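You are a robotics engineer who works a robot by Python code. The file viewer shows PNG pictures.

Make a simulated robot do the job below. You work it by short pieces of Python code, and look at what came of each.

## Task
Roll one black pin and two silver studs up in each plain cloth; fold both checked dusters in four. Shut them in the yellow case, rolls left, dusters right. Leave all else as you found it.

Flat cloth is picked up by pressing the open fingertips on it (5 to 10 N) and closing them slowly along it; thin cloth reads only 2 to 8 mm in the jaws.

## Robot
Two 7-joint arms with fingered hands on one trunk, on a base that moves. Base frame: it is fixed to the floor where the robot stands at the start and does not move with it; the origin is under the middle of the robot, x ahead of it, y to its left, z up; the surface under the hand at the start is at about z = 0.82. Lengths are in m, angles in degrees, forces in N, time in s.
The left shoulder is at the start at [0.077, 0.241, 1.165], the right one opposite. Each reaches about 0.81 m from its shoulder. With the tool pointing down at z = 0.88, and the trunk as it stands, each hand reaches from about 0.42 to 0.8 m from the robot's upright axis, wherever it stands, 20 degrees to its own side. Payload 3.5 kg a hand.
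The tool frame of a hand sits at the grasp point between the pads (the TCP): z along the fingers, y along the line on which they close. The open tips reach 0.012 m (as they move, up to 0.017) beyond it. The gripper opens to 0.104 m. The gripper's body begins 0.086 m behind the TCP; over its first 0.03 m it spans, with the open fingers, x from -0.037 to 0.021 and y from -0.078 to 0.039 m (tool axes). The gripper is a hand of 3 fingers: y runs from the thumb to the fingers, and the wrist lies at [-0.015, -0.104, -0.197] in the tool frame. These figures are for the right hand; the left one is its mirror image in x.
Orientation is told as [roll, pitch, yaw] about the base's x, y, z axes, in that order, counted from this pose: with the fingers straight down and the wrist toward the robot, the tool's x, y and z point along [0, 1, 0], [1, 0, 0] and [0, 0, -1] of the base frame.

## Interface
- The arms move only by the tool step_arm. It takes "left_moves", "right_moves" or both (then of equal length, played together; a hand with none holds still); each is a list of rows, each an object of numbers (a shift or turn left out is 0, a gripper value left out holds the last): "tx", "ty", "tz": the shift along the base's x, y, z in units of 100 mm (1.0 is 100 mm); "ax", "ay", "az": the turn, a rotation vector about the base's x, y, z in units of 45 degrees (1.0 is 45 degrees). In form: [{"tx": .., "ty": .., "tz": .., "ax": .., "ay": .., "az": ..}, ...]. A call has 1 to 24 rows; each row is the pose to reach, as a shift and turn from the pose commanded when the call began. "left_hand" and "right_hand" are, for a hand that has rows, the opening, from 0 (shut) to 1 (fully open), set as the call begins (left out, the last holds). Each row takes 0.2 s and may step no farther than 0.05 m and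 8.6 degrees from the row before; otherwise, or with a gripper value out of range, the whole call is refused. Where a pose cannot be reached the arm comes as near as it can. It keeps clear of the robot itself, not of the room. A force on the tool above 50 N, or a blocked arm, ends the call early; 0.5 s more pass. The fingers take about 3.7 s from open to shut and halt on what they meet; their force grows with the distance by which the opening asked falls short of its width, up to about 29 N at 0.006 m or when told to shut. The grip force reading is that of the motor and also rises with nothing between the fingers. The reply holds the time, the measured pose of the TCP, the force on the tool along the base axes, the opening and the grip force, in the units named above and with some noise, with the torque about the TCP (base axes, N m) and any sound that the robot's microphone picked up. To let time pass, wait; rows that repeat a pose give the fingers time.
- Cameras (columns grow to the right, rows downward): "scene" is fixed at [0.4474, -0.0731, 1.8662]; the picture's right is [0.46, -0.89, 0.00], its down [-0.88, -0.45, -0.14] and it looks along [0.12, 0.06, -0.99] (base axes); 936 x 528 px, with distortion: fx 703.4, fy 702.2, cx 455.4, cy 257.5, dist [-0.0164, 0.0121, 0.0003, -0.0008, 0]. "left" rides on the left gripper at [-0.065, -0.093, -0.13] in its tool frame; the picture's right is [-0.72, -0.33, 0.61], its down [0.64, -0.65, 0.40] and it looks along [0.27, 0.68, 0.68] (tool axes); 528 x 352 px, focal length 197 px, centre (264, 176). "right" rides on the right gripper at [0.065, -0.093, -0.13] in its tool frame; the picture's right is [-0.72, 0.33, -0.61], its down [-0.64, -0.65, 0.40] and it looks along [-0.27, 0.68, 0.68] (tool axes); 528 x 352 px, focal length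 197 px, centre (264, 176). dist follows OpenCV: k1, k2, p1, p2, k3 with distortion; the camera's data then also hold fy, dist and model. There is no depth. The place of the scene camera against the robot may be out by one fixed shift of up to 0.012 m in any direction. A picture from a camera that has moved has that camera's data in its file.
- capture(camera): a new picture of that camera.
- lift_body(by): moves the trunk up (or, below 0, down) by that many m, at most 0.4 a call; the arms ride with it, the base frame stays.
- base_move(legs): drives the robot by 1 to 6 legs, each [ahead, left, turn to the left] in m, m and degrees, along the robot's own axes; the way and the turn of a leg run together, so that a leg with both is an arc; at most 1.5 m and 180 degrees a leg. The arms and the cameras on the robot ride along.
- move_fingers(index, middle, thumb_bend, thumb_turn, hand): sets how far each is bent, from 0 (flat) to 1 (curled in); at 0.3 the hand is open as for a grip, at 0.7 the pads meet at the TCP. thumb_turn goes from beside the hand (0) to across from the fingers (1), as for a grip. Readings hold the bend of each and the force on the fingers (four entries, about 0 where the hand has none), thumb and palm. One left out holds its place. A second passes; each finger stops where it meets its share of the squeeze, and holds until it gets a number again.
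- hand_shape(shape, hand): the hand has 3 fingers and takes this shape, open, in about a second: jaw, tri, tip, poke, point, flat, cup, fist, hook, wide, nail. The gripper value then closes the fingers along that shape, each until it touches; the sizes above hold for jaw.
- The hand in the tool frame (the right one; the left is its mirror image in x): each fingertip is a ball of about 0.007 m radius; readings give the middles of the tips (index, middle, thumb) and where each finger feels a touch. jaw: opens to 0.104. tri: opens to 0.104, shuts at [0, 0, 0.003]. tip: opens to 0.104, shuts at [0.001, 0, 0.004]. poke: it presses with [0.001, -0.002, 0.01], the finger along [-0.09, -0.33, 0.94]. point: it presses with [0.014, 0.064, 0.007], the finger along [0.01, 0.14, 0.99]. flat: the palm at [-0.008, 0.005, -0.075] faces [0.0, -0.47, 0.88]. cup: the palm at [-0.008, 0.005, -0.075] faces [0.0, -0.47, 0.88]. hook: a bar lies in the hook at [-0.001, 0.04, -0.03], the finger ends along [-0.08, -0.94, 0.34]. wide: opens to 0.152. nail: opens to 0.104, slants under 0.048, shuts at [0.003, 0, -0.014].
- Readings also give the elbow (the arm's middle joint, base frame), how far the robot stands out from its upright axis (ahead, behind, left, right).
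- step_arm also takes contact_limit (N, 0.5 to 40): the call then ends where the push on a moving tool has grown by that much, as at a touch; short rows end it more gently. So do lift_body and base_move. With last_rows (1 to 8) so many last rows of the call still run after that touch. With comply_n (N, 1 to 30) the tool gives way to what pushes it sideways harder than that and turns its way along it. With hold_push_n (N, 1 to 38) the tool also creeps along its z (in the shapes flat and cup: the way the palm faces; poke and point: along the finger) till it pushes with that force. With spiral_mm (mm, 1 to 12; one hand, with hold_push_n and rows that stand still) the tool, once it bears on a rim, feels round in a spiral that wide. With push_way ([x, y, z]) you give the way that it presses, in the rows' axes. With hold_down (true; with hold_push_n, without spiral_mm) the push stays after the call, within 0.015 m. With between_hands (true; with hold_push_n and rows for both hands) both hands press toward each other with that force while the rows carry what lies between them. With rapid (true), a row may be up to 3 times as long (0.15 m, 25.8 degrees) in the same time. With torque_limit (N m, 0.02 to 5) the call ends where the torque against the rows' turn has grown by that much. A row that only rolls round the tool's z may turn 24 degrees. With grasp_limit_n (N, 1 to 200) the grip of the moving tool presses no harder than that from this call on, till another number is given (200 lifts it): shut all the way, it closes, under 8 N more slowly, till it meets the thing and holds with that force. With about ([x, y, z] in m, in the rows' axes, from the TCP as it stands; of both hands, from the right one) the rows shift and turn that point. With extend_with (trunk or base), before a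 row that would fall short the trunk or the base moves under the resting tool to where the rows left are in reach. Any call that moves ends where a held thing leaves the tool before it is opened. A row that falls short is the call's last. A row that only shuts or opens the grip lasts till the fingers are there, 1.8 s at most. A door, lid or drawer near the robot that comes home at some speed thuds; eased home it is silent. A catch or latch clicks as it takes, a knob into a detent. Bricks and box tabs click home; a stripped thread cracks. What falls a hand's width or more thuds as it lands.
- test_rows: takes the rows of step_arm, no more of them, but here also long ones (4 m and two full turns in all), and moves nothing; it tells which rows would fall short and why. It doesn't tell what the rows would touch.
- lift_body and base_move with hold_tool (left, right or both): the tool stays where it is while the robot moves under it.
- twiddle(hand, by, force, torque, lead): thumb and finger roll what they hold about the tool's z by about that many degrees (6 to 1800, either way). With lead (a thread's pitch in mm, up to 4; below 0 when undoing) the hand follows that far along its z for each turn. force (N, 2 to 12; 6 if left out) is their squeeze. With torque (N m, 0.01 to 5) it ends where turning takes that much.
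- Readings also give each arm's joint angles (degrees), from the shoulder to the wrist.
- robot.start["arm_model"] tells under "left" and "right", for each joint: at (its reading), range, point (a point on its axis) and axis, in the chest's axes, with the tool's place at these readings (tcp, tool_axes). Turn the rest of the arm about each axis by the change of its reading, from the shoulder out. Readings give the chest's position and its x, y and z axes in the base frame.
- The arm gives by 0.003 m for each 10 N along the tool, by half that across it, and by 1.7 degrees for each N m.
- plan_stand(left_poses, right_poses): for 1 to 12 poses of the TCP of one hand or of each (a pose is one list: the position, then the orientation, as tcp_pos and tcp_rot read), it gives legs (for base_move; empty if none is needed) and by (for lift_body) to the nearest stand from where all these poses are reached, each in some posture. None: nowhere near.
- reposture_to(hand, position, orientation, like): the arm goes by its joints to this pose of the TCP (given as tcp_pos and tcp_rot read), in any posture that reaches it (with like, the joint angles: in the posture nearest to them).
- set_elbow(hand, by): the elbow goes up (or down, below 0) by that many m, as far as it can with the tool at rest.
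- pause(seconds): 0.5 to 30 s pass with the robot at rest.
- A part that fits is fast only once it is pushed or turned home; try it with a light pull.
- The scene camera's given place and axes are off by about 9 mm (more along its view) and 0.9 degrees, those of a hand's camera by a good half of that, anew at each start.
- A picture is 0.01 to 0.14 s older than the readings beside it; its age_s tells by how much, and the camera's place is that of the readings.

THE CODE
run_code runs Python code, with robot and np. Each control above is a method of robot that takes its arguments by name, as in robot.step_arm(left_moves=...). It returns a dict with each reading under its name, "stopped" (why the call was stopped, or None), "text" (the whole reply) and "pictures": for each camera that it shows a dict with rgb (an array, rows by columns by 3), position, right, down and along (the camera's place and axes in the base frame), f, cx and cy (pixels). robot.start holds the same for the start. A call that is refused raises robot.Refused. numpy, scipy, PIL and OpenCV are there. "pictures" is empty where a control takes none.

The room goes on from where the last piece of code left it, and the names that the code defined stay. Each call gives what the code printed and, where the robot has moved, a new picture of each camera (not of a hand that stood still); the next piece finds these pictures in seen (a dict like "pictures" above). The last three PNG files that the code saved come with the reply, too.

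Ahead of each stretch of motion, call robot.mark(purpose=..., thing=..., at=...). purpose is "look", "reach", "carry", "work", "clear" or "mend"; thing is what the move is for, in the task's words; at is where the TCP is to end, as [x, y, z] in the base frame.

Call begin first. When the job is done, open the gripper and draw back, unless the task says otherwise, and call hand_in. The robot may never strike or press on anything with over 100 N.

Request:
begin()

```text
The code runs in /workdir/runs/start0.
clock: 0.0
left_tcp_pos: [0.5465, 0.1524, 1.2681]
left_tcp_rot: [0.0, 0.0, 0.0]
left_contact_force: [0.0, 0.0, 0.0]
left_wrist_torque: [0.0, 0.0, 0.0]
left_opening: 0.1036
left_grip_force: 0.0
left_shape: jaw
left_bend: [0.3, 0.3, 0.3, 0.97]
left_finger forces: [0.0, 0.1, 0.0, 0.0, 0.0, 0.1]
left_fingertips: [[-0.0068, 0.0576, 0.0041], [0.0112, 0.0589, 0.004], [0.0007, -0.0591, 0.0023]]
left_joint angles: [133.0, 29.6, -81.0, 81.1, 86.1, -96.9, 51.1]
left_elbow: [0.304, 0.365, 1.322]
right_tcp_pos: [0.4309, -0.2548, 1.1895]
right_tcp_rot: [0.0, 0.1, 0.0]
right_contact_force: [0.0, 0.0, 0.0]
right_wrist_torque: [0.0, 0.0, 0.0]
right_opening: 0.1036
right_grip_force: 0.1
right_shape: jaw
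right_bend: [0.3, 0.3, 0.3, 0.97]
right_finger forces: [0.0, 0.1, 0.1, 0.1, 0.0, 0.0]
right_fingertips: [[0.0059, 0.0585, 0.0028], [-0.0114, 0.0583, 0.0036], [0.0, -0.0598, 0.0011]]
right_joint angles: [129.5, 61.6, -76.5, 121.2, -88.7, 98.2, -120.6]
right_elbow: [0.219, -0.492, 1.256]
trunk travel left (down, up): [-0.262, 0.492]
robot x, y, heading: [0.0006, -0.0001, -0.0]
stands out: [0.62, 0.24, 0.44, 0.56]
chest position: [0.0576, 0.0, 1.1681]
chest axes: [[0.9872, 0.0, -0.1598], [0.0, 1.0, 0.0], [0.1598, 0.0, 0.9872]]
at 0 s; pictures: scene, right, left
```

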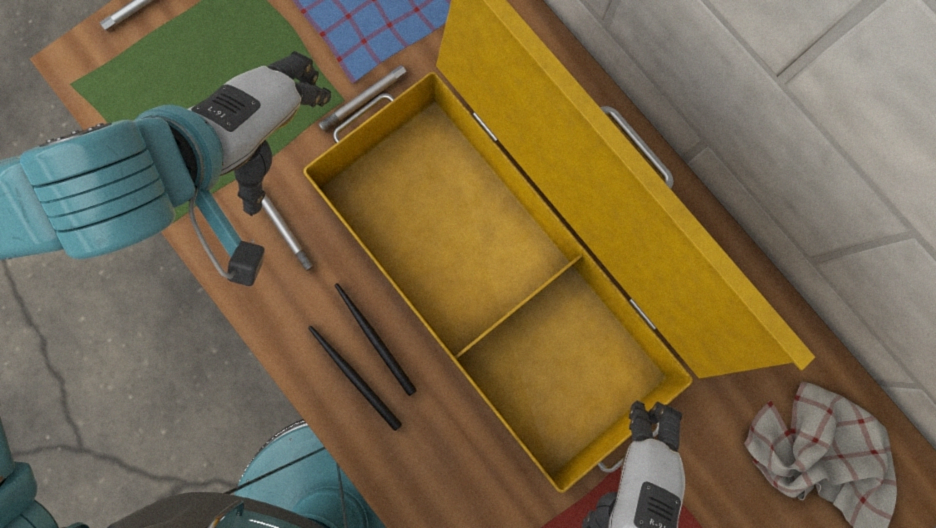

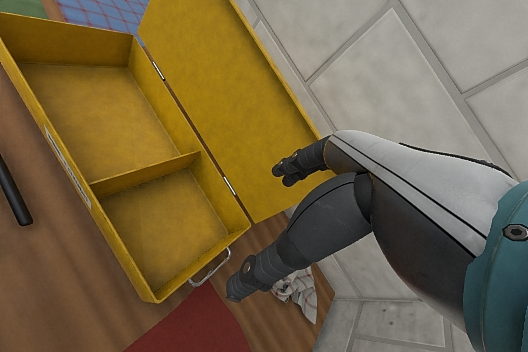

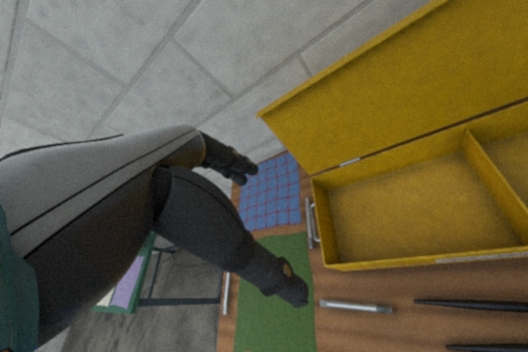

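```python
import cv2, json
from PIL import Image
print(robot.start.keys())
for k,v in robot.start['pictures'].items():
    print(k,{a:(b if a!='rgb' else b.shape) for a,b in v.items()})
print(robot.start['arm_model'])
print([m for m in dir(robot) if not m.startswith('_')])
def proj(p,P):
    P=np.atleast_2d(np.array(P,float)); d=P-np.array(p['position'])
    z=d@np.array(p['along']); x=d@np.array(p['right'])/z; y=d@np.array(p['down'])/z
    if p.get('dist') is not None:
        k1,k2,p1,p2,k3=p['dist']; r2=x*x+y*y; s=1+k1*r2+k2*r2*r2+k3*r2**3
        x,y=x*s+2*p1*x*y+p2*(r2+2*x*x), y*s+p1*(r2+2*y*y)+2*p2*x*y
    u=p['f']*x+p['cx']; v=p.get('fy',p['f'])*y+p['cy']
    u[z<=0.01]=-1e4
    return np.stack([u,v],1)
def ray(p,u,v):
    x=(u-p['cx'])/p['f']; y=(v-p['cy'])/p.get('fy',p['f'])
    if p.get('dist') is not None:
        k1,k2,p1,p2,k3=p['dist']; x0,y0=x,y
        for i in range(8):
            r2=x*x+y*y; s=1+k1*r2+k2*r2*r2+k3*r2**3
            x=(x0-(2*p1*x*y+p2*(r2+2*x*x)))/s; y=(y0-(p1*(r2+2*y*y)+2*p2*x*y))/s
    d=np.array(p['along'])+x*np.array(p['right'])+y*np.array(p['down'])
    return np.array(p['position']),d/np.linalg.norm(d)
def onz(p,u,v,z=0.82):
    o,d=ray(p,u,v); return o+d*(z-o[2])/d[2]
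def ortho(p,z=0.82,xr=(0.15,1.1),yr=(-0.8,0.8),res=0.001,grid=0.1,name=None):
    xs=np.arange(xr[1],xr[0],-res); ys=np.arange(yr[1],yr[0],-res)
    X,Y=np.meshgrid(xs,ys,indexing='ij')
    uv=proj(p,np.stack([X.ravel(),Y.ravel(),np.full(X.size,z)],1)).astype(np.float32)
    im=cv2.remap(np.ascontiguousarray(p['rgb']),uv[:,0].reshape(X.shape),uv[:,1].reshape(X.shape),cv2.INTER_CUBIC)
    if grid:
        ov=im.copy()
        for x in np.arange(np.ceil(xr[0]/grid)*grid,xr[1],grid):
            r=int(round((xr[1]-x)/res)); cv2.line(ov,(0,r),(im.shape[1],r),(255,255,255),1); cv2.putText(im,'%.2f'%x,(2,r-2),0,0.4,(0,255,255),1);cv2.putText(ov,'%.2f'%x,(2,r-2),0,0.4,(0,255,255),1)
        for y in np.arange(np.ceil(yr[0]/grid)*grid,yr[1],grid):
            c=int(round((yr[1]-y)/res)); cv2.line(ov,(c,0),(c,im.shape[0]),(255,255,255),1); cv2.putText(im,'%.2f'%y,(c+2,12),0,0.4,(0,255,255),1);cv2.putText(ov,'%.2f'%y,(c+2,12),0,0.4,(0,255,255),1)
        im=cv2.addWeighted(im,0.7,ov,0.3,0)
    if name: Image.fromarray(im).save(name)
    return im
S0=robot.start['pictures']
ortho(S0['scene'],name='o_scene.png');
ortho(S0['left'],name='o_left.png',yr=(-0.4,1.2));
ortho(S0['right'],name='o_right.png',yr=(-1.1,0.5));
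```

```text
dict_keys(['stopped', 'text', 'clock', 'left_tcp_pos', 'left_tcp_rot', 'left_contact_force', 'left_wrist_torque', 'left_opening', 'left_grip_force', 'left_shape', 'left_bend', 'left_finger forces', 'left_fingertips', 'left_joint angles', 'left_elbow', 'right_tcp_pos', 'right_tcp_rot', 'right_contact_force', 'right_wrist_torque', 'right_opening', 'right_grip_force', 'right_shape', 'right_bend', 'right_finger forces', 'right_fingertips', 'right_joint angles', 'right_elbow', 'trunk travel left (down, up)', 'robot x, y, heading', 'stands out', 'chest position', 'chest axes', 'pictures', 'arm_model'])
scene {'position': array([ 0.4474, -0.0731,  1.8662]), 'right': array([ 0.4589, -0.8885,  0.    ]), 'down': array([-0.88  , -0.4545, -0.138 ]), 'along': array([ 0.1226,  0.0633, -0.9904]), 'f': 703.4, 'cx': 455.4, 'cy': 257.5, 'fy': 702.2, 'dist': array([-0.0164,  0.0121,  0.0003, -0.0008,  0.    ]), 'model': 'radial', 'age_s': 0.104, 'rgb': (528, 936, 3)}
right {'position': array([ 0.3384, -0.1906,  1.3202]), 'right': array([ 0.326 , -0.7195,  0.6133]), 'down': array([-0.6521, -0.6408, -0.4051]), 'along': array([ 0.6845, -0.2679, -0.6781]), 'f': 197.3, 'cx': 264.0, 'cy': 176.0, 'age_s': 0.091, 'rgb': (352, 528, 3)}
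left {'position': array([0.454 , 0.0871, 1.3978]), 'right': array([-0.3246, -0.7192, -0.6144]), 'down': array([-0.6524,  0.6404, -0.4051]), 'along': array([ 0.6848,  0.2693, -0.6772]), 'f': 197.3, 'cx': 264.0, 'cy': 176.0, 'age_s': 0.089, 'rgb': (352, 528, 3)}
{'left': {'at': [133.01, 29.57, -81.03, 81.09, 86.12, -96.88, 51.07], 'range': [[-66.0, 170.0], [-23.0, 147.0], [-147.0, 147.0], [2.0, 144.0], [-164.0, 164.0], [-115.0, 115.0], [-172.0, 172.0]], 'point': [[0.02, 0.1735, 0.0], [0.02, 0.2405, 0.0], [0.0775, 0.2852, 0.0537], [0.219, 0.3647, 0.1918], [0.2667, 0.3137, 0.2541], [0.3322, 0.1675, 0.355], [0.3718, 0.1675, 0.3169]], 'axis': [[0.0, -1.0, 0.0], [-0.6821, 0.0, 0.7313], [-0.636, -0.4935, -0.5933], [0.73, -0.1356, -0.6698], [-0.3456, 0.7723, -0.5331], [-0.5389, -0.6284, -0.561], [-0.7213, 0.0001, 0.6926]], 'slides': [False, False, False, False, False, False, False], 'tcp': [0.4667, 0.1524, 0.1769], 'tool_axes': [[0.0001, 1.0, -0.0001], [0.9872, -0.0001, 0.1592], [0.1592, -0.0001, -0.9872]]}, 'right': {'at': [129.52, 61.55, -76.52, 121.23, -88.7, 98.21, -120.58], 'range': [[-66.0, 170.0], [-23.0, 147.0], [-147.0, 147.0], [2.0, 144.0], [-164.0, 164.0], [-115.0, 115.0], [-172.0, 172.0]], 'point': [[0.02, -0.1735, 0.0], [0.02, -0.2405, 0.0], [0.0532, -0.3201, 0.0274], [0.1455, -0.4924, 0.1122], [0.1841, -0.4312, 0.1716], [0.2308, -0.2699, 0.259], [0.2704, -0.2699, 0.2209]], 'axis': [[0.0, -1.0, 0.0], [0.6363, 0.0, -0.7714], [0.3675, -0.8793, 0.3031], [-0.7769, -0.1111, 0.6197], [0.2466, 0.852, 0.4619], [-0.5967, 0.509, -0.6203], [0.7206, -0.0002, -0.6934]], 'slides': [False, False, False, False, False, False, False], 'tcp': [0.3651, -0.2549, 0.0808], 'tool_axes': [[0.0004, 1.0, 0.0001], [0.9874, -0.0004, 0.1582], [0.1582, 0.0, -0.9874]]}}
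['Refused', 'start']
at 0 s; pictures: o_scene.png, o_left.png, o_right.png
```

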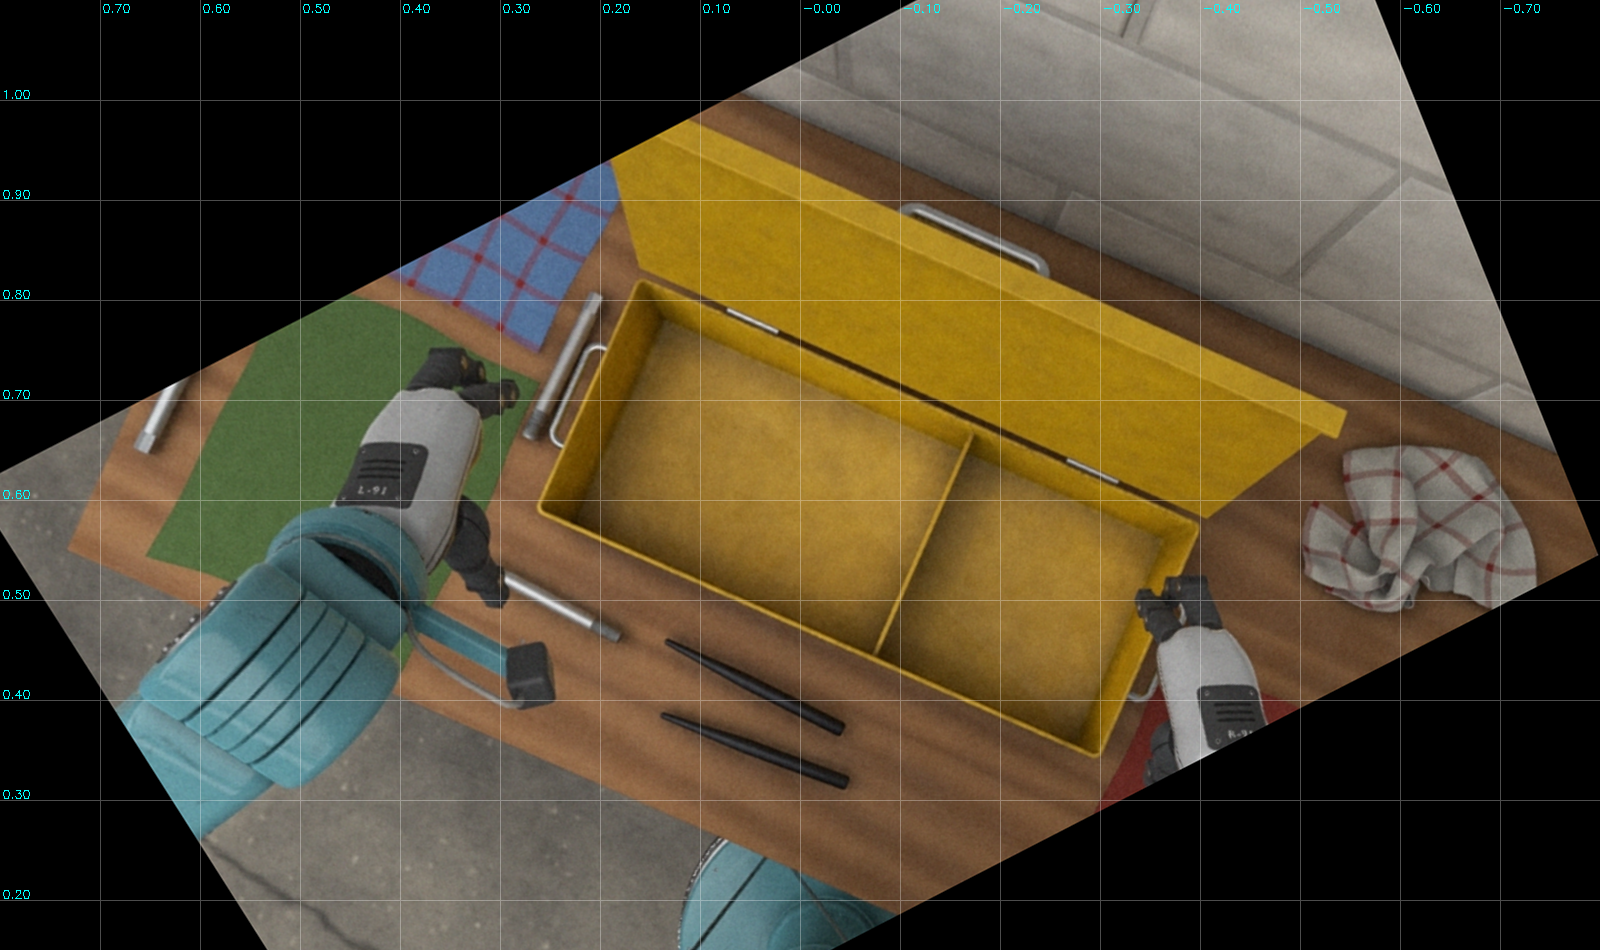

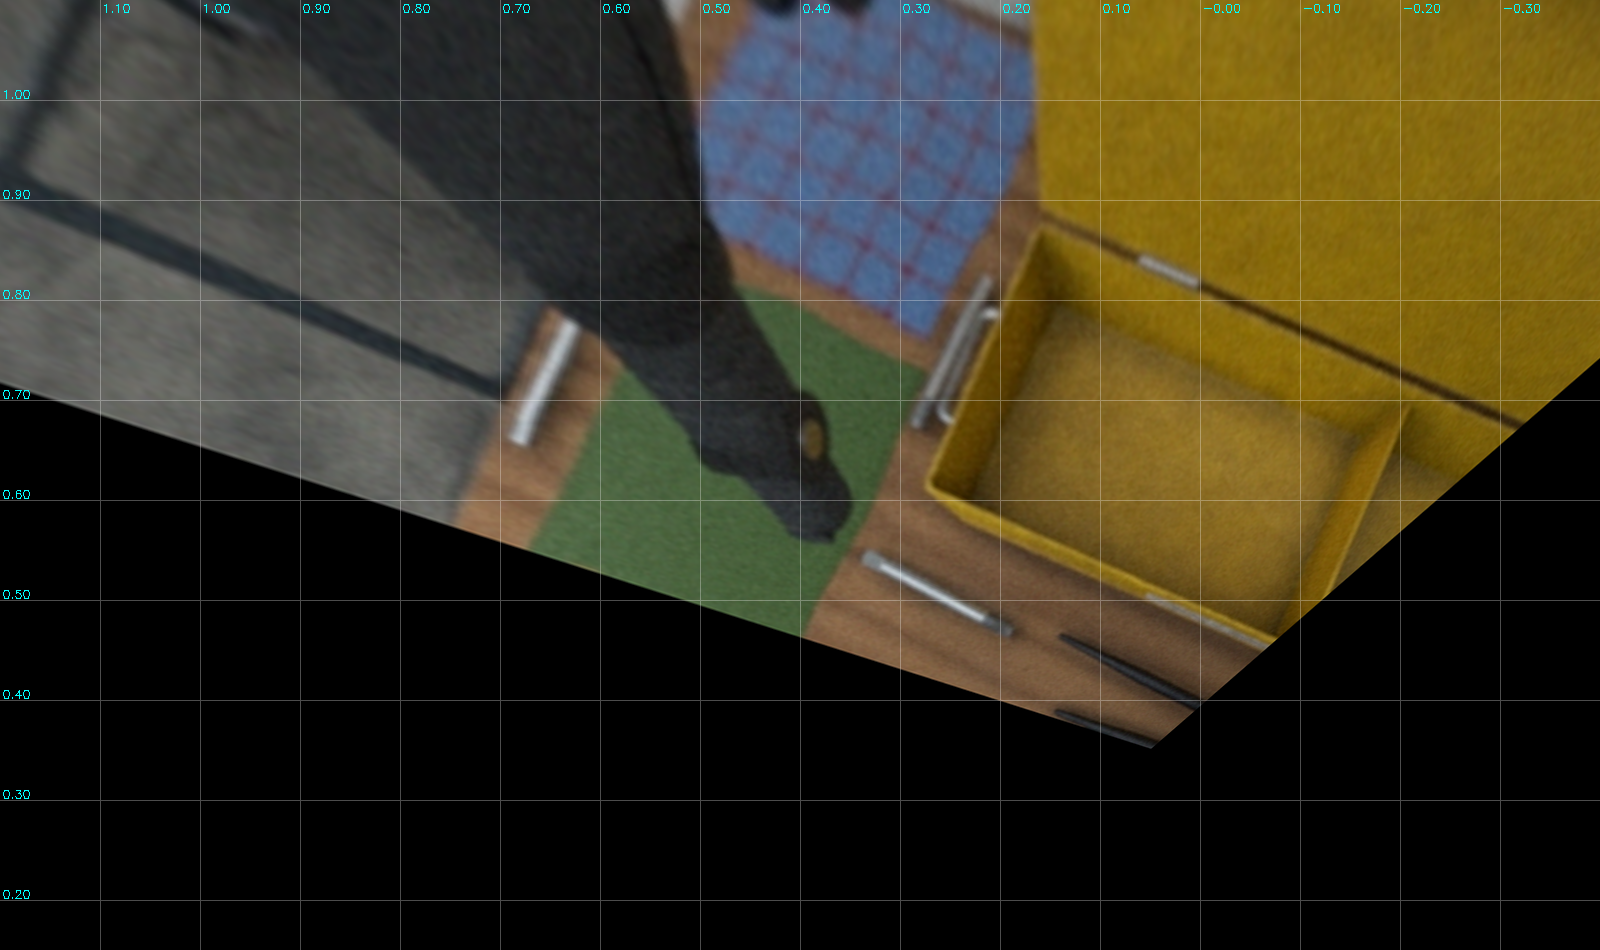

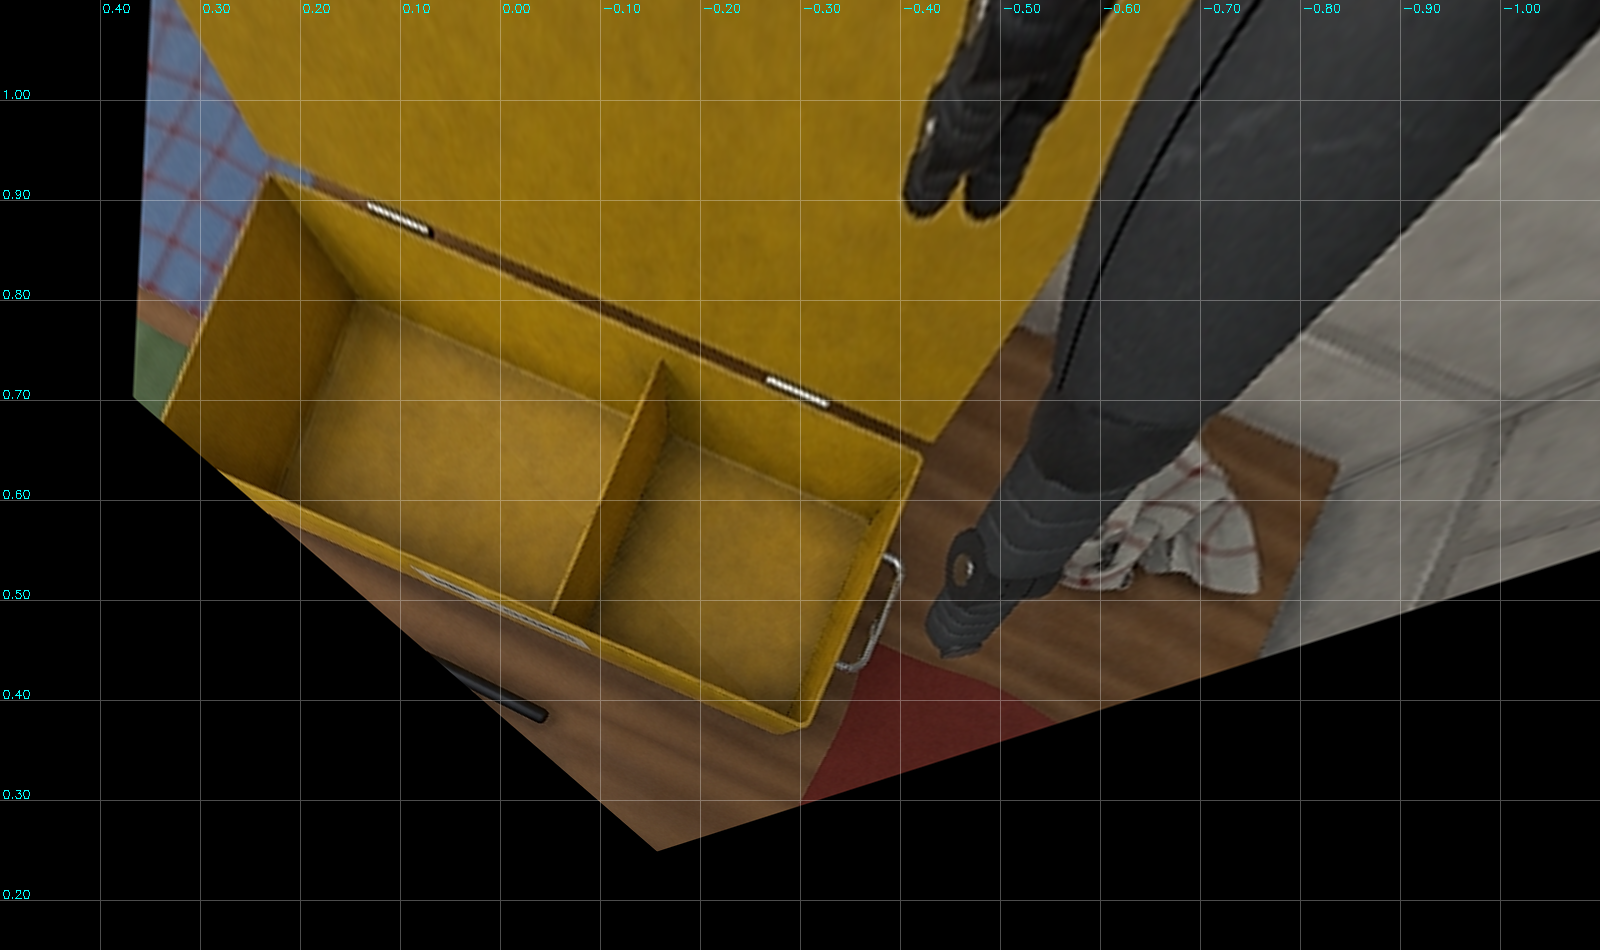

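```python
def crop(p,box,s=4,name=None):
    im=Image.fromarray(p['rgb']).crop(box); im=im.resize((im.width*s,im.height*s),Image.BICUBIC)
    if name: im.save(name)
    return im
crop(S0['scene'],(20,0,470,290),3,'c1.png')
crop(S0['scene'],(560,280,936,528),4,'c2.png')
crop(S0['left'],(80,130,528,352),3,'c3.png')
def tri(obs):
    A=np.zeros((3,3)); b=np.zeros(3)
    for p,u,v in obs:
        o,d=ray(p,u,v); M=np.eye(3)-np.outer(d,d); A+=M; b+=M@o
    P=np.linalg.solve(A,b)
    return P,[np.round(proj(p,P)[0]-[u,v],1) for p,u,v in obs]
s,l,r=S0['scene'],S0['left'],S0['right']
print('FL',tri([(s,305,171),(l,326,267)]))
print('BL',tri([(s,433,73),(l,312,178),(r,134,36)]))
print('BR',tri([(s,691,380),(r,250,227)]))
print('FR',tri([(s,561,491),(r,158,302)]))
print('divF',tri([(s,458,356),(r,90,183)]))
print('divB',tri([(s,580,257),(r,200,152),(l,467,130)]))
print('lidL',tri([(s,438,66),(l,309,174),(r,138,30)]))
print('blue corner',tri([(s,354,81),(l,301,224)]))
print('pin tip',tri([(s,337,285),(l,414,301)]))
print('pin butt',tri([(s,412,392),(r,25,223)]))
```

```text
FL (array([0.57223675, 0.22337111, 0.95303409]), [array([-4. , -2.2]), array([ 2.5, -1.4])])
BL (array([0.7858445 , 0.13556627, 0.93416808]), [array([ 0.7, -4.9]), array([ 2.6, -1.2]), array([-3.6, -1.4])])
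BR (array([ 0.55740032, -0.35820585,  0.95349027]), [array([1.3, 1.1]), array([-0.6, -0.7])])
FR (array([ 0.36216747, -0.26154487,  0.99891365]), [array([2. , 1.4]), array([-1.8, -1.2])])
divF (array([ 0.45145396, -0.08007849,  0.93640215]), [array([ 3.5, -1. ]), array([-4.1,  0. ])])
divB (array([ 0.65045232, -0.16366552,  0.91882774]), [array([ 2.9, -4.5]), array([-3.5,  0. ]), array([ 4.1, -1.8])])
lidL (array([0.79100603, 0.13214867, 0.95176178]), [array([-0.7, -5.2]), array([ 2.9, -1.7]), array([-3.5, -1.1])])
blue corner (array([0.7484549 , 0.26457593, 0.832226  ]), [array([-3.7, -2.1]), array([ 1.8, -1. ])])
pin tip (array([0.46257397, 0.14660907, 0.74561107]), [array([ 0.8, -1.7]), array([1.1, 1.3])])
pin butt (array([ 0.37668517, -0.04441553,  0.83777925]), [array([ 3.1, -1.9]), array([-5. ,  1.2])])
at 0 s; pictures: c1.png, c2.png, c3.png
```

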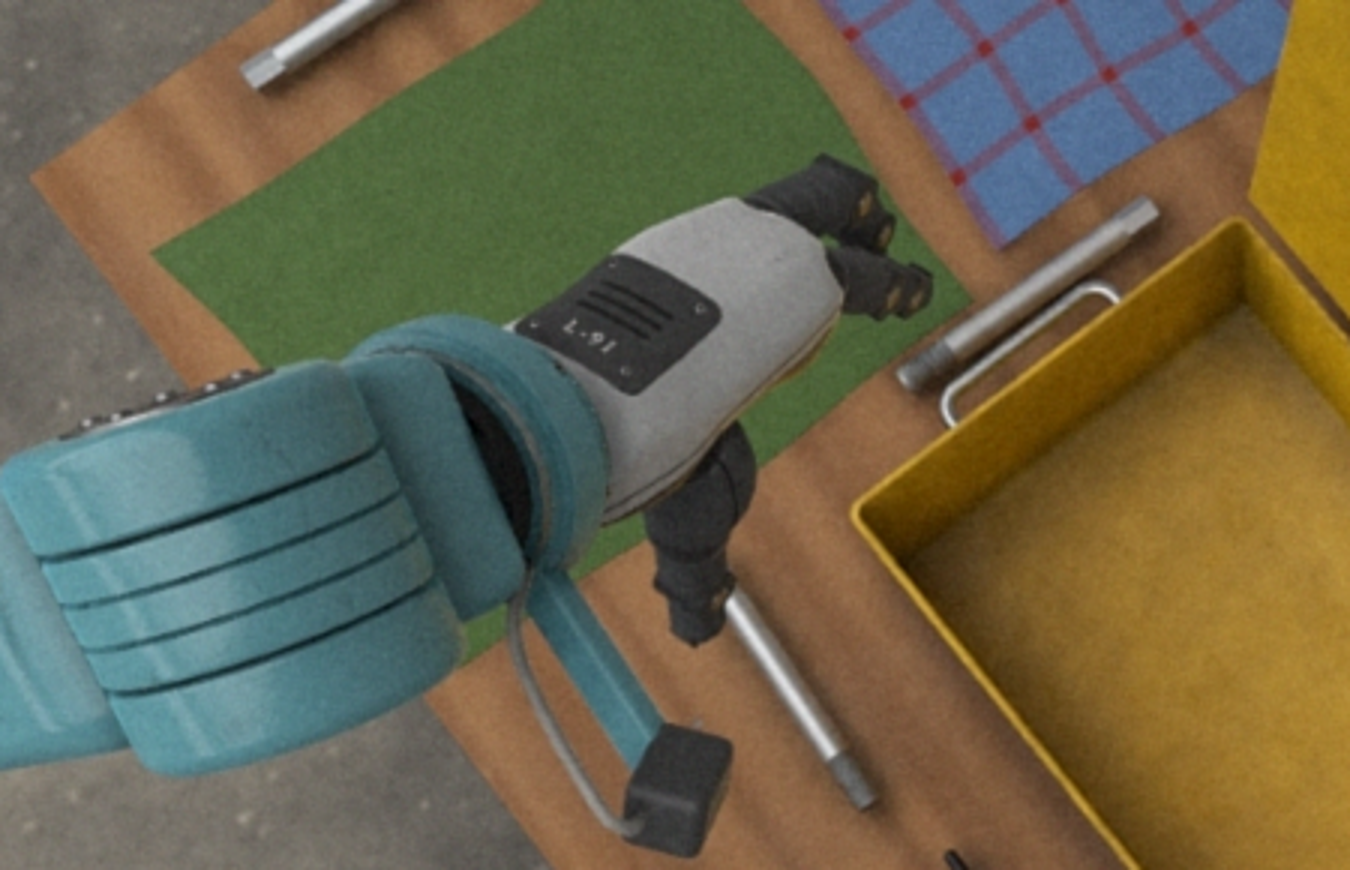

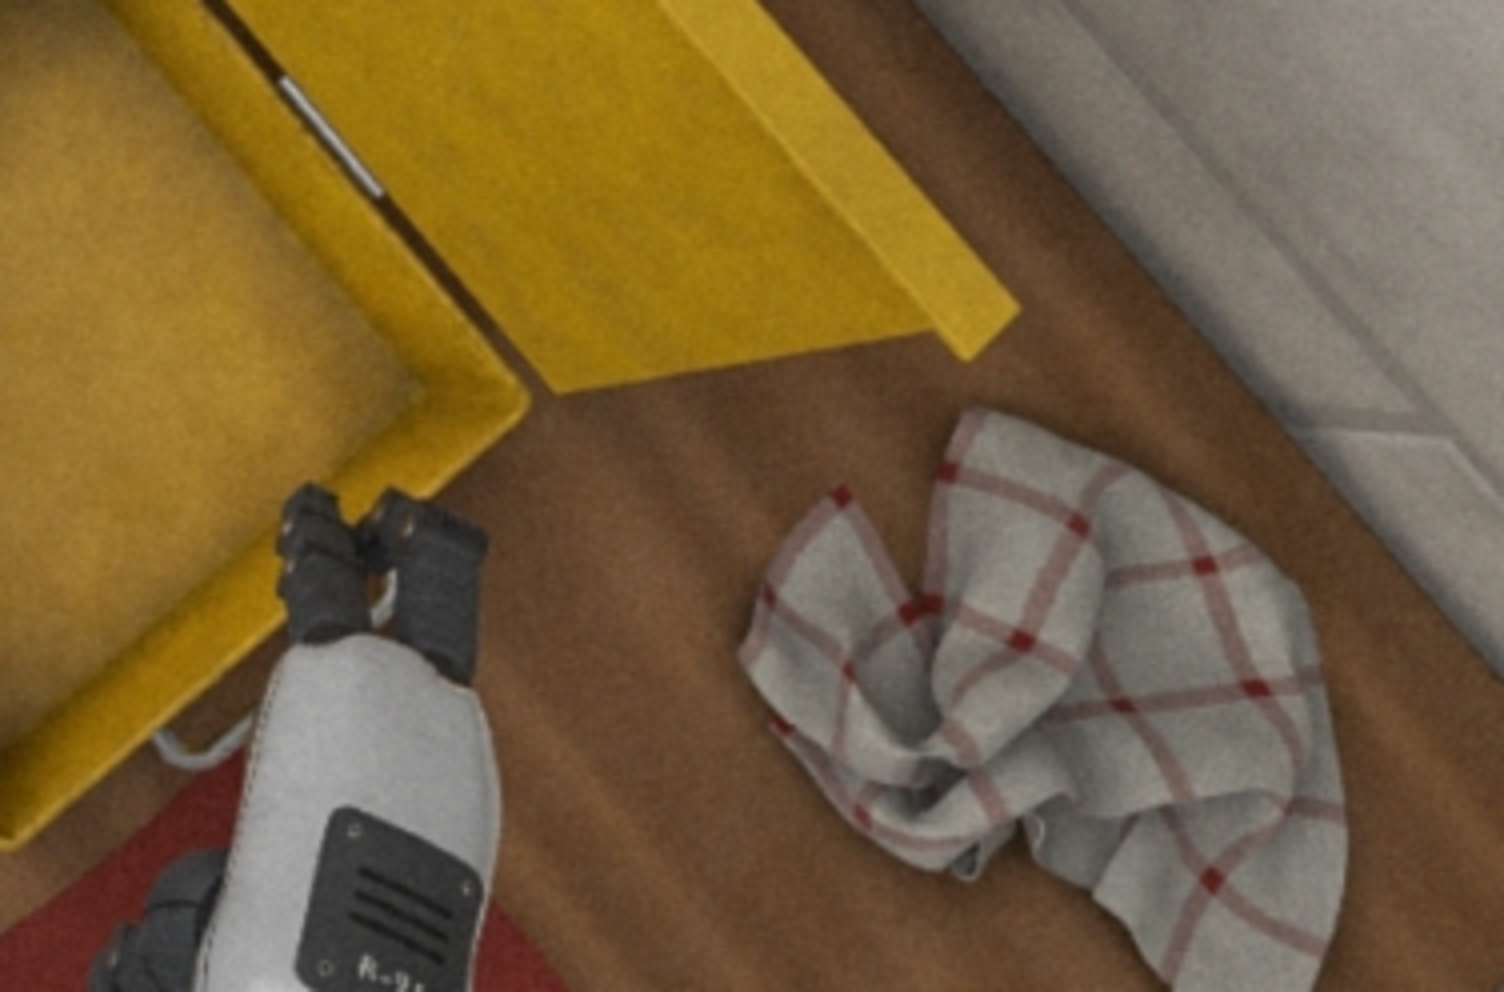

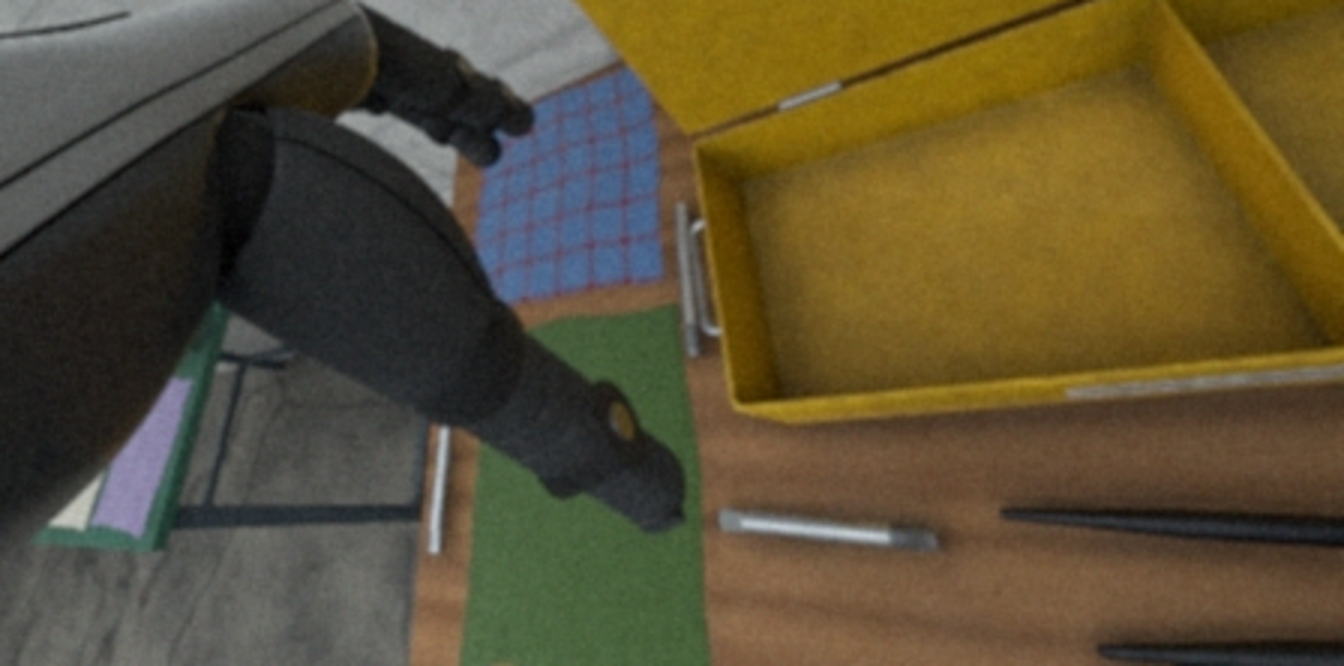

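```python
from scipy.spatial.transform import Rotation as Ro
from scipy.optimize import least_squares
np.set_printoptions(precision=4,suppress=True,linewidth=160)
R0=np.array([[0,1,0],[1,0,0],[0,0,-1.]]).T
def rpy2R(r): return Ro.from_euler('xyz',r,degrees=True).as_matrix()@R0
def R2rpy(R): return Ro.from_matrix(R@R0.T).as_euler('xyz',degrees=True)
def Rax(ax,d): return Ro.from_rotvec(np.array(ax,float)*np.radians(d)).as_matrix()
# table edges from scene
e=[onz(s,31,59),onz(s,165,240),onz(s,300,417),onz(s,384,526)]
print(e, np.degrees(np.arctan2(e[0][0]-e[3][0],e[0][1]-e[3][1])))
b=[onz(s,545,0),onz(s,935,452)]; print(b,np.degrees(np.arctan2(b[0][0]-b[1][0],b[0][1]-b[1][1])))
AM=robot.start['arm_model']
def fk(h,q):
    m=AM[h]; R=np.eye(3); t=np.zeros(3); pts=[]
    for i in range(7):
        p=np.array(m['point'][i]); a=np.array(m['axis'][i]); a=a/np.linalg.norm(a)
        pts.append(R@p+t)
        Ri=Ro.from_rotvec(a*np.radians(q[i]-m['at'][i])).as_matrix()
        t=t+R@(p-Ri@p); R=R@Ri
    return R@np.array(m['tcp'])+t, R@np.array(m['tool_axes']).T, np.array(pts)
for h in ('left','right'):
    p,R,pts=fk(h,AM[h]['at']); C=np.array(robot.start['chest axes']).T; c=np.array(robot.start['chest position'])
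    print(C@p+c,R2rpy(C@R)); print(pts@C.T+c)
# hand camera in tool frame
for h in ('left','right'):
    R=rpy2R(robot.start[h+'_tcp_rot']); p=S0[h]
    print(R.T@(p['position']-np.array(robot.start[h+'_tcp_pos'])),R.T@p['right'],R.T@p['down'],R.T@p['along'])
    tips=np.array(robot.start[h+'_fingertips'])@R.T+np.array(robot.start[h+'_tcp_pos'])
    print(h,'tips in own cam',proj(p,tips),'in scene',proj(s,tips))
```

```text
[array([0.5515, 0.7302, 0.82  ]), array([0.3996, 0.3955, 0.82  ]), array([0.2642, 0.087 , 0.82  ]), array([ 0.1856, -0.0937,  0.82  ])] 23.948241921698983
[array([1.0095, 0.057 , 0.82  ]), array([ 0.6432, -0.7578,  0.82  ])] 24.208184673313898
[0.5466 0.1524 1.2682] [-0.0062  0.0339 -0.0052]
[[0.0773 0.1735 1.1649]
 [0.0773 0.2405 1.1649]
 [0.1427 0.2852 1.2087]
 [0.3044 0.3647 1.3224]
 [0.3615 0.3137 1.3763]
 [0.4423 0.1675 1.4655]
 [0.4753 0.1675 1.4215]]
[ 0.4309 -0.2549  1.1895] [ 0.001   0.0923 -0.0232]
[[ 0.0773 -0.1735  1.1649]
 [ 0.0773 -0.2405  1.1649]
 [ 0.1145 -0.3201  1.1866]
 [ 0.2192 -0.4924  1.2556]
 [ 0.2668 -0.4312  1.3081]
 [ 0.3268 -0.2699  1.3869]
 [ 0.3598 -0.2699  1.343 ]]
[-0.0653 -0.0925 -0.1297] [-0.7192 -0.3246  0.6144] [ 0.6404 -0.6524  0.4051] [0.2693 0.6848 0.6772]
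left tips in own cam [[255.8978 170.0952]
 [243.7779 180.0219]
 [298.5815 288.201 ]] in scene [[318.7454  85.7424]
 [301.8783  75.7264]
 [246.3039 194.4967]]
[ 0.0642 -0.0927 -0.1305] [-0.7195  0.3249 -0.6139] [-0.6408 -0.6514  0.4062] [-0.2679  0.6857  0.6769]
right tips in own cam [[272.6925 169.4258]
 [283.4205 180.1905]
 [227.3864 288.0063]] in scene [[639.991  401.1647]
 [656.1035 409.7644]
 [591.6836 519.5   ]]
at 0 s; pictures: none, as the robot has not moved
```

```python
from PIL import ImageDraw
def tips_of(r,h):
    R=rpy2R(r[h+'_tcp_rot']); return np.array(r[h+'_fingertips'])@R.T+np.array(r[h+'_tcp_pos'])
def cropov(p,box,s,P,rad=0.007):
    im=crop(p,box,s); d=ImageDraw.Draw(im)
    for q in np.atleast_2d(P):
        u,v=proj(p,q)[0]; z=(q-p['position'])@p['along']; rr=rad*p['f']/z*s
        x=(u+0.5-box[0])*s; y=(v+0.5-box[1])*s
        d.ellipse([x-rr,y-rr,x+rr,y+rr],outline=(0,255,0))
    return im
def hcat(ims):
    W=sum(i.width for i in ims); H=max(i.height for i in ims); o=Image.new('RGB',(W,H)); x=0
    for i in ims: o.paste(i,(x,0)); x+=i.width
    return o
def bright(p,g=0.6):
    q=dict(p); q['rgb']=(255*(p['rgb']/255.)**g).astype(np.uint8); return q
st=robot.start
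hcat([cropov(bright(s),(220,40,350,230),4,tips_of(st,'left')),cropov(bright(s),(570,380,700,528),4,tips_of(st,'right'))]).save('a.png')
hcat([cropov(bright(l),(200,140,330,320),4,tips_of(st,'left')),cropov(bright(r),(200,140,330,320),4,tips_of(st,'right'))]).save('b.png')
```

```text
at 0 s; pictures: a.png, b.png
```

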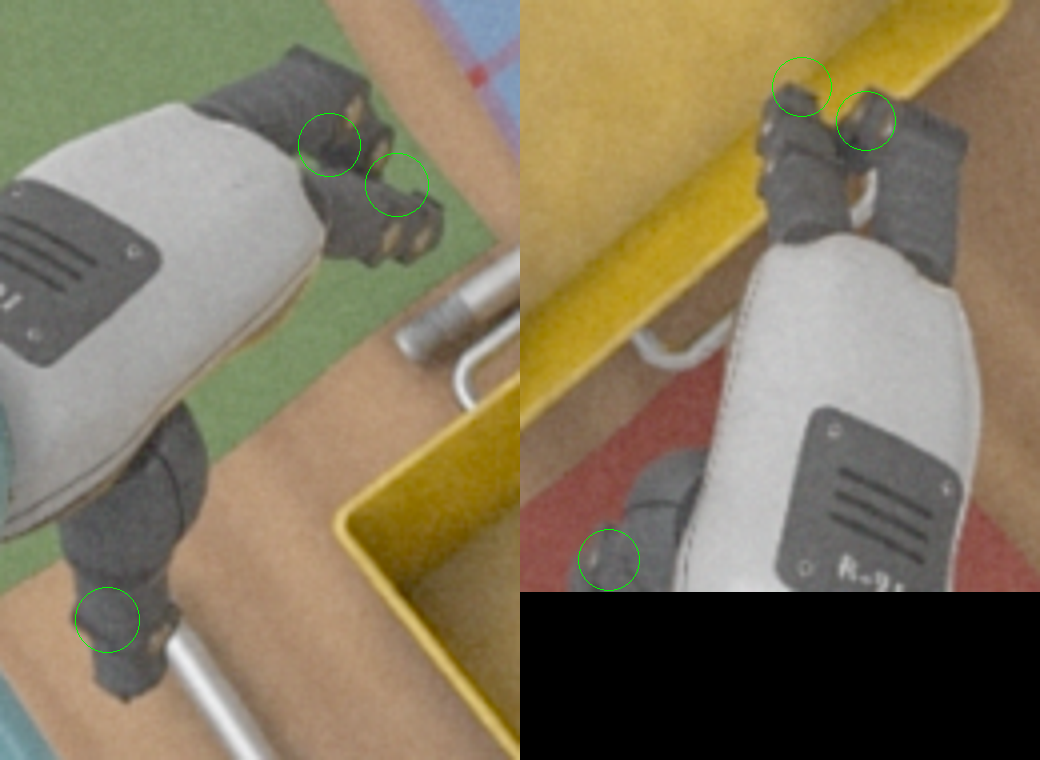

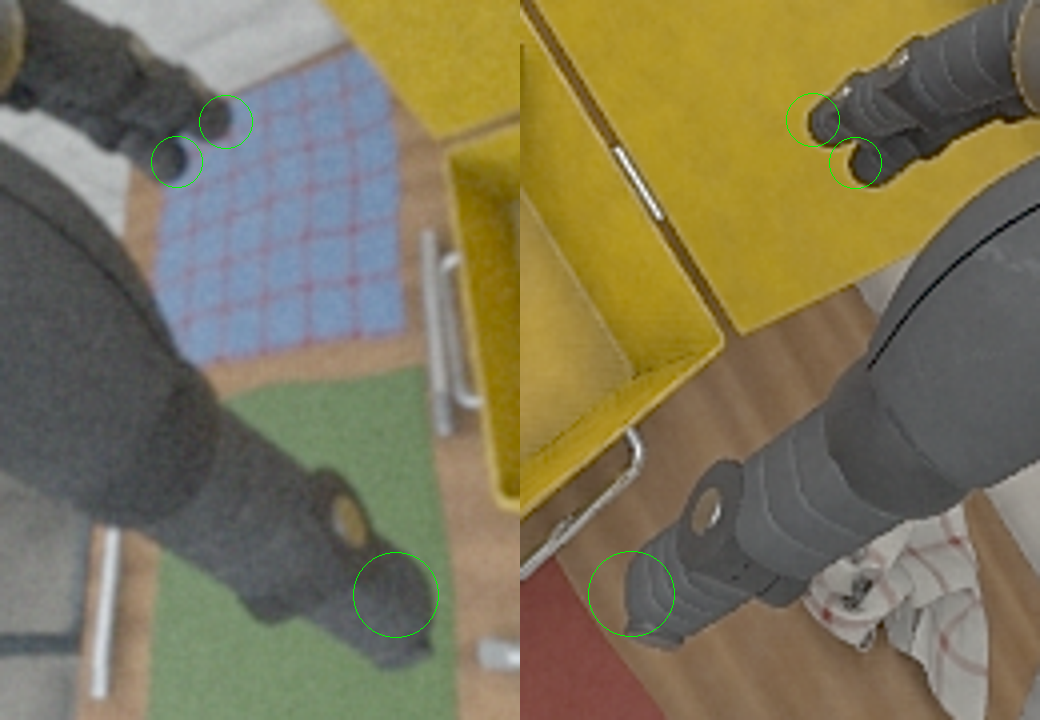

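```python
TH=-23.7
RT=Rax([0,0,1],TH)
def T2B(p): return np.array(p,float)@RT.T
def B2T(p): return np.array(p,float)@RT
def TR(yaw=0,pitch=0,roll=0):
    # tool orientation in table frame (pitch>0: tool z points back toward the wrist side), returned in the base frame
    return RT@Rax([0,0,1],yaw)@Rax([0,1,0],pitch)@Rax([1,0,0],roll)@R0
def fkfast(h,q):
    m=AM[h]; R=np.eye(3); t=np.zeros(3); P=[];A=[]
    for i in range(7):
        p=m['_p'][i]; a=m['_a'][i]
        P.append(R@p+t); A.append(R@a)
        th=np.radians(q[i]-m['at'][i]); K=m['_K'][i]
        Ri=np.eye(3)+np.sin(th)*K+(1-np.cos(th))*K@K
        t=t+R@(p-Ri@p); R=R@Ri
    return R@m['_t']+t,R@m['_R'],np.array(P),np.array(A)
for h in AM:
    m=AM[h]; m['_p']=np.array(m['point']); a=np.array(m['axis']); m['_a']=a/np.linalg.norm(a,axis=1)[:,None]
    m['_K']=[np.array([[0,-a[2],a[1]],[a[2],0,-a[0]],[-a[1],a[0],0]]) for a in m['_a']]
    m['_t']=np.array(m['tcp']); m['_R']=Ro.from_matrix(np.array(m['tool_axes']).T).as_matrix(); m['_r']=np.array(m['range'])
def ik(h,p,R,c,C,q0,n=80):
    m=AM[h]; pc=C.T@(p-c); Rc=C.T@R; q=np.array(q0,float); lo,hi=m['_r'][:,0]+2,m['_r'][:,1]-2
    for it in range(n):
        x,Rx,P,A=fkfast(h,q)
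        e=np.r_[pc-x,0.3*Ro.from_matrix(Rc@Rx.T).as_rotvec()]
        if np.linalg.norm(e)<2e-4 and it>15: break
        J=np.r_[np.cross(A,x-P).T,0.3*A.T]
        mid=(lo+hi)/2; z=(q-mid)/((hi-lo)/2); g=-0.1*z**5
        Ji=J.T@np.linalg.inv(J@J.T+1e-4*np.eye(6))
        dq=Ji@e+(np.eye(7)-Ji@J)@g*(it<n-15); dq*=min(1,0.25/np.abs(dq).max())
        q=np.clip(q+np.degrees(dq),lo,hi)
    x,Rx,P,A=fkfast(h,q)
    err=np.linalg.norm(np.r_[pc-x,0.3*Ro.from_matrix(Rc@Rx.T).as_rotvec()])
    return q,err,min((q-m['_r'][:,0]).min(),(m['_r'][:,1]-q).min()),P@C.T+c
def chest(u0,v0,z,pitch=5,hd=0):
    C=RT@Rax([0,0,1],hd)@Rax([0,1,0],pitch); return T2B([u0,v0,0])+RT@Rax([0,0,1],hd)@np.array([0.04,0,z]),C
poses=[('right',(0.33,0.19,0.83),TR()),('left',(0.42,0.865,0.83),TR(-90)),('left',(0.58,0.505,0.83),TR(-90,-15)),
('left',(0.33,0.675,0.83),TR()),('right',(0.33,0.675,0.83),TR()),('left',(0.26,0.775,0.83),TR(-15)),('right',(0.26,0.575,0.83),TR(15)),
('left',(0.25,0.70,0.80),TR(-15,-20)),('right',(0.25,0.65,0.80),TR(15,-20)),('right',(0.54,0.27,0.85),TR()),('right',(0.54,0.27,1.05),TR()),
('left',(0.35,0.70,0.83),TR(0,45)),('right',(0.35,0.65,0.83),TR(0,45))]
for u0,v0,z in [(-0.2,0.6,1.168),(-0.2,0.6,1.3),(-0.12,0.6,1.3),(-0.12,0.6,1.4)]:
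    c,C=chest(u0,v0,z); print(u0,v0,z)
    for h,p,R in poses:
        q,err,mg,P=ik(h,T2B(p),R,c,C,AM[h]['at']); print('  ',h,p,'err %.3f mg %.0f'%(err,mg),q.round(),B2T(P[3]).round(2))
```

```text
-0.2 0.6 1.168
   right (0.33, 0.19, 0.83) err 0.000 mg 36 [  83.   70. -101.   96. -123.   37. -136.] [-0.02  0.08  1.13]
   left (0.42, 0.865, 0.83) err 0.022 mg 2 [  81.   14.  -68.    4.  107.  -86. -106.] [0.15 0.89 1.1 ]
   left (0.58, 0.505, 0.83) err 0.200 mg 2 [ 75. -15. -59.   4. 109. -63. -92.] [0.13 0.74 1.08]
   left (0.33, 0.675, 0.83) err 0.000 mg 45 [  84.   25. -102.   99.   38.  -70.   89.] [0.14 0.94 1.11]
   right (0.33, 0.675, 0.83) err 0.000 mg 20 [  88.   -3. -108.   76. -132.   70.  -85.] [0.16 0.4  1.12]
   left (0.26, 0.775, 0.83) err 0.000 mg 23 [  79.   53. -100.  121.   33.  -59.   72.] [0.06 1.06 1.11]
   right (0.26, 0.575, 0.83) err 0.000 mg 19 [  86.   23. -107.  111. -145.   69.  -91.] [0.14 0.27 1.11]
   left (0.25, 0.7, 0.8) err 0.000 mg 21 [  68.   41. -108.  123.   -9.  -69.   97.] [0.07 1.02 1.05]
   right (0.25, 0.65, 0.8) err 0.005 mg 2 [  96.   -6. -137.  106. -162.   75.  -46.] [0.16 0.41 1.15]
   right (0.54, 0.27, 0.85) err 0.049 mg 2 [  83.   20.  -92.   20.  -89.   40. -170.] [0.15 0.28 1.11]
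   right (0.54, 0.27, 1.05) err 0.083 mg 2 [ 103.   15.  -88.   10.  -89.   61. -170.] [0.16 0.31 1.21]
   left (0.35, 0.7, 0.83) err 0.000 mg 13 [ 82.  -5. -82.  15.  80. -87.  20.] [0.15 0.78 1.1 ]
   right (0.35, 0.65, 0.83) err 0.053 mg 8 [  83.  -15.  -94.   18.  -88.   84. -144.] [0.14 0.46 1.11]
-0.2 0.6 1.3
   right (0.33, 0.19, 0.83) err 0.000 mg 25 [  68.   58. -104.   77. -139.   21. -121.] [0.02 0.12 1.21]
   left (0.42, 0.865, 0.83) err 0.064 mg 18 [  66.   20.  -73.   20.  115.  -71. -106.] [0.12 0.92 1.16]
   left (0.58, 0.505, 0.83) err 0.222 mg 8 [ 64. -12. -58.  10. 109. -51. -99.] [0.12 0.75 1.16]
   left (0.33, 0.675, 0.83) err 0.000 mg 42 [  68.   19. -104.   81.   24.  -58.   91.] [0.12 0.91 1.16]
   right (0.33, 0.675, 0.83) err 0.000 mg 12 [  70.  -11. -113.   53. -143.   56.  -86.] [0.12 0.44 1.16]
   left (0.26, 0.775, 0.83) err 0.000 mg 41 [  64.   45. -104.  103.   15.  -47.   80.] [0.06 1.03 1.17]
   right (0.26, 0.575, 0.83) err 0.000 mg 3 [  69.   18. -111.   93. -161.   58.  -88.] [0.12 0.29 1.16]
   left (0.25, 0.7, 0.8) err 0.000 mg 38 [  53.   33. -109.   97.  -26.  -58.  108.] [0.05 0.98 1.11]
   right (0.25, 0.65, 0.8) err 0.060 mg 2 [  78.  -14. -145.   81. -162.   67.  -36.] [0.13 0.45 1.19]
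   right (0.54, 0.27, 0.85) err 0.127 mg 2 [  68.   13.  -89.    8.  -81.   27. -170.] [0.13 0.32 1.16]
   right (0.54, 0.27, 1.05) err 0.058 mg 2 [  89.   19.  -88.   18.  -91.   48. -170.] [0.15 0.29 1.27]
   left (0.35, 0.7, 0.83) err 0.040 mg 16 [ 70.  -3. -93.  18.  86. -72.  22.] [0.13 0.8  1.17]
   right (0.35, 0.65, 0.83) err 0.084 mg 2 [  69.  -21.  -96.    5.  -91.   72. -151.] [0.1  0.49 1.18]
-0.12 0.6 1.3
   right (0.33, 0.19, 0.83) err 0.000 mg 3 [  58.   70.  -98.   95. -161.   25. -105.] [0.04 0.09 1.22]
   left (0.42, 0.865, 0.83) err 0.000 mg 23 [  64.   24.  -78.   25.  119.  -70. -107.] [0.19 0.94 1.16]
   left (0.58, 0.505, 0.83) err 0.179 mg 2 [  63.  -16.  -60.    4.  111.  -57. -102.] [0.19 0.74 1.16]
   left (0.33, 0.675, 0.83) err 0.000 mg 38 [  66.   24. -109.   99.   17.  -70.  102.] [0.19 0.94 1.15]
   right (0.33, 0.675, 0.83) err 0.000 mg 15 [  71.   -6. -117.   75. -149.   69.  -71.] [0.21 0.42 1.17]
   left (0.26, 0.775, 0.83) err 0.000 mg 27 [  60.   50. -109.  117.    3.  -56.   89.] [0.11 1.05 1.17]
   right (0.26, 0.575, 0.83) err 0.015 mg 2 [  78.   13. -129.  107. -162.   67.  -65.] [0.22 0.31 1.19]
   left (0.25, 0.7, 0.8) err 0.000 mg 30 [  50.   35. -117.  107.  -32.  -70.  111.] [0.12 0.99 1.1 ]
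   right (0.25, 0.65, 0.8) err 0.060 mg 2 [  75.  -17. -145.   92. -162.   82.  -33.] [0.2  0.47 1.18]
   right (0.54, 0.27, 0.85) err 0.000 mg 16 [  72.   29. -103.   40. -101.   24. -156.] [0.19 0.24 1.19]
   right (0.54, 0.27, 1.05) err 0.000 mg 25 [  92.   45.  -96.   70. -108.   49. -147.] [0.17 0.17 1.28]
   left (0.35, 0.7, 0.83) err 0.000 mg 33 [ 70.  10. -97.  48.  84. -71.  40.] [0.21 0.86 1.17]
   right (0.35, 0.65, 0.83) err 0.041 mg 7 [  67.  -16.  -96.   18.  -96.   72. -141.] [0.19 0.47 1.16]
-0.12 0.6 1.4
   right (0.33, 0.19, 0.83) err 0.000 mg 2 [  30.   55.  -68.   72. -162.   17. -120.] [0.03 0.13 1.22]
   left (0.42, 0.865, 0.83) err 0.050 mg 16 [  54.   20.  -72.   18.  117.  -64. -115.] [0.17 0.92 1.21]
   left (0.58, 0.505, 0.83) err 0.213 mg 8 [  54.  -13.  -58.   10.  111.  -48. -107.] [0.17 0.75 1.22]
   left (0.33, 0.675, 0.83) err 0.000 mg 38 [  54.   17. -109.   76.    8.  -57.  104.] [0.16 0.9  1.2 ]
   right (0.33, 0.675, 0.83) err 0.000 mg 8 [  56.  -14. -121.   46. -156.   54.  -73.] [0.15 0.46 1.21]
   left (0.26, 0.775, 0.83) err 0.000 mg 39 [  49.   41. -108.   95.   -9.  -46.   97.] [0.1  1.02 1.21]
   right (0.26, 0.575, 0.83) err 0.037 mg 2 [  72.   -2. -145.   85. -162.   55.  -46.] [0.21 0.38 1.26]
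   left (0.25, 0.7, 0.8) err 0.000 mg 31 [  40.   25. -116.   80.  -41.  -61.  125.] [0.09 0.94 1.16]
   right (0.25, 0.65, 0.8) err 0.127 mg 2 [  55.  -18. -145.   63. -162.   69.  -34.] [0.14 0.47 1.2 ]
   right (0.54, 0.27, 0.85) err 0.135 mg 2 [  58.   15.  -88.   10.  -78.   17. -170.] [0.18 0.31 1.22]
   right (0.54, 0.27, 1.05) err 0.000 mg 27 [  83.   40. -100.   61. -111.   37. -145.] [0.18 0.19 1.34]
   left (0.35, 0.7, 0.83) err 0.025 mg 2 [ 57. -10. -91.   4.  83. -61.  16.] [0.17 0.76 1.22]
   right (0.35, 0.65, 0.83) err 0.077 mg 9 [  58.  -14. -101.   18.  -97.   62. -140.] [0.16 0.46 1.22]
at 0 s; pictures: none, as the robot has not moved
```

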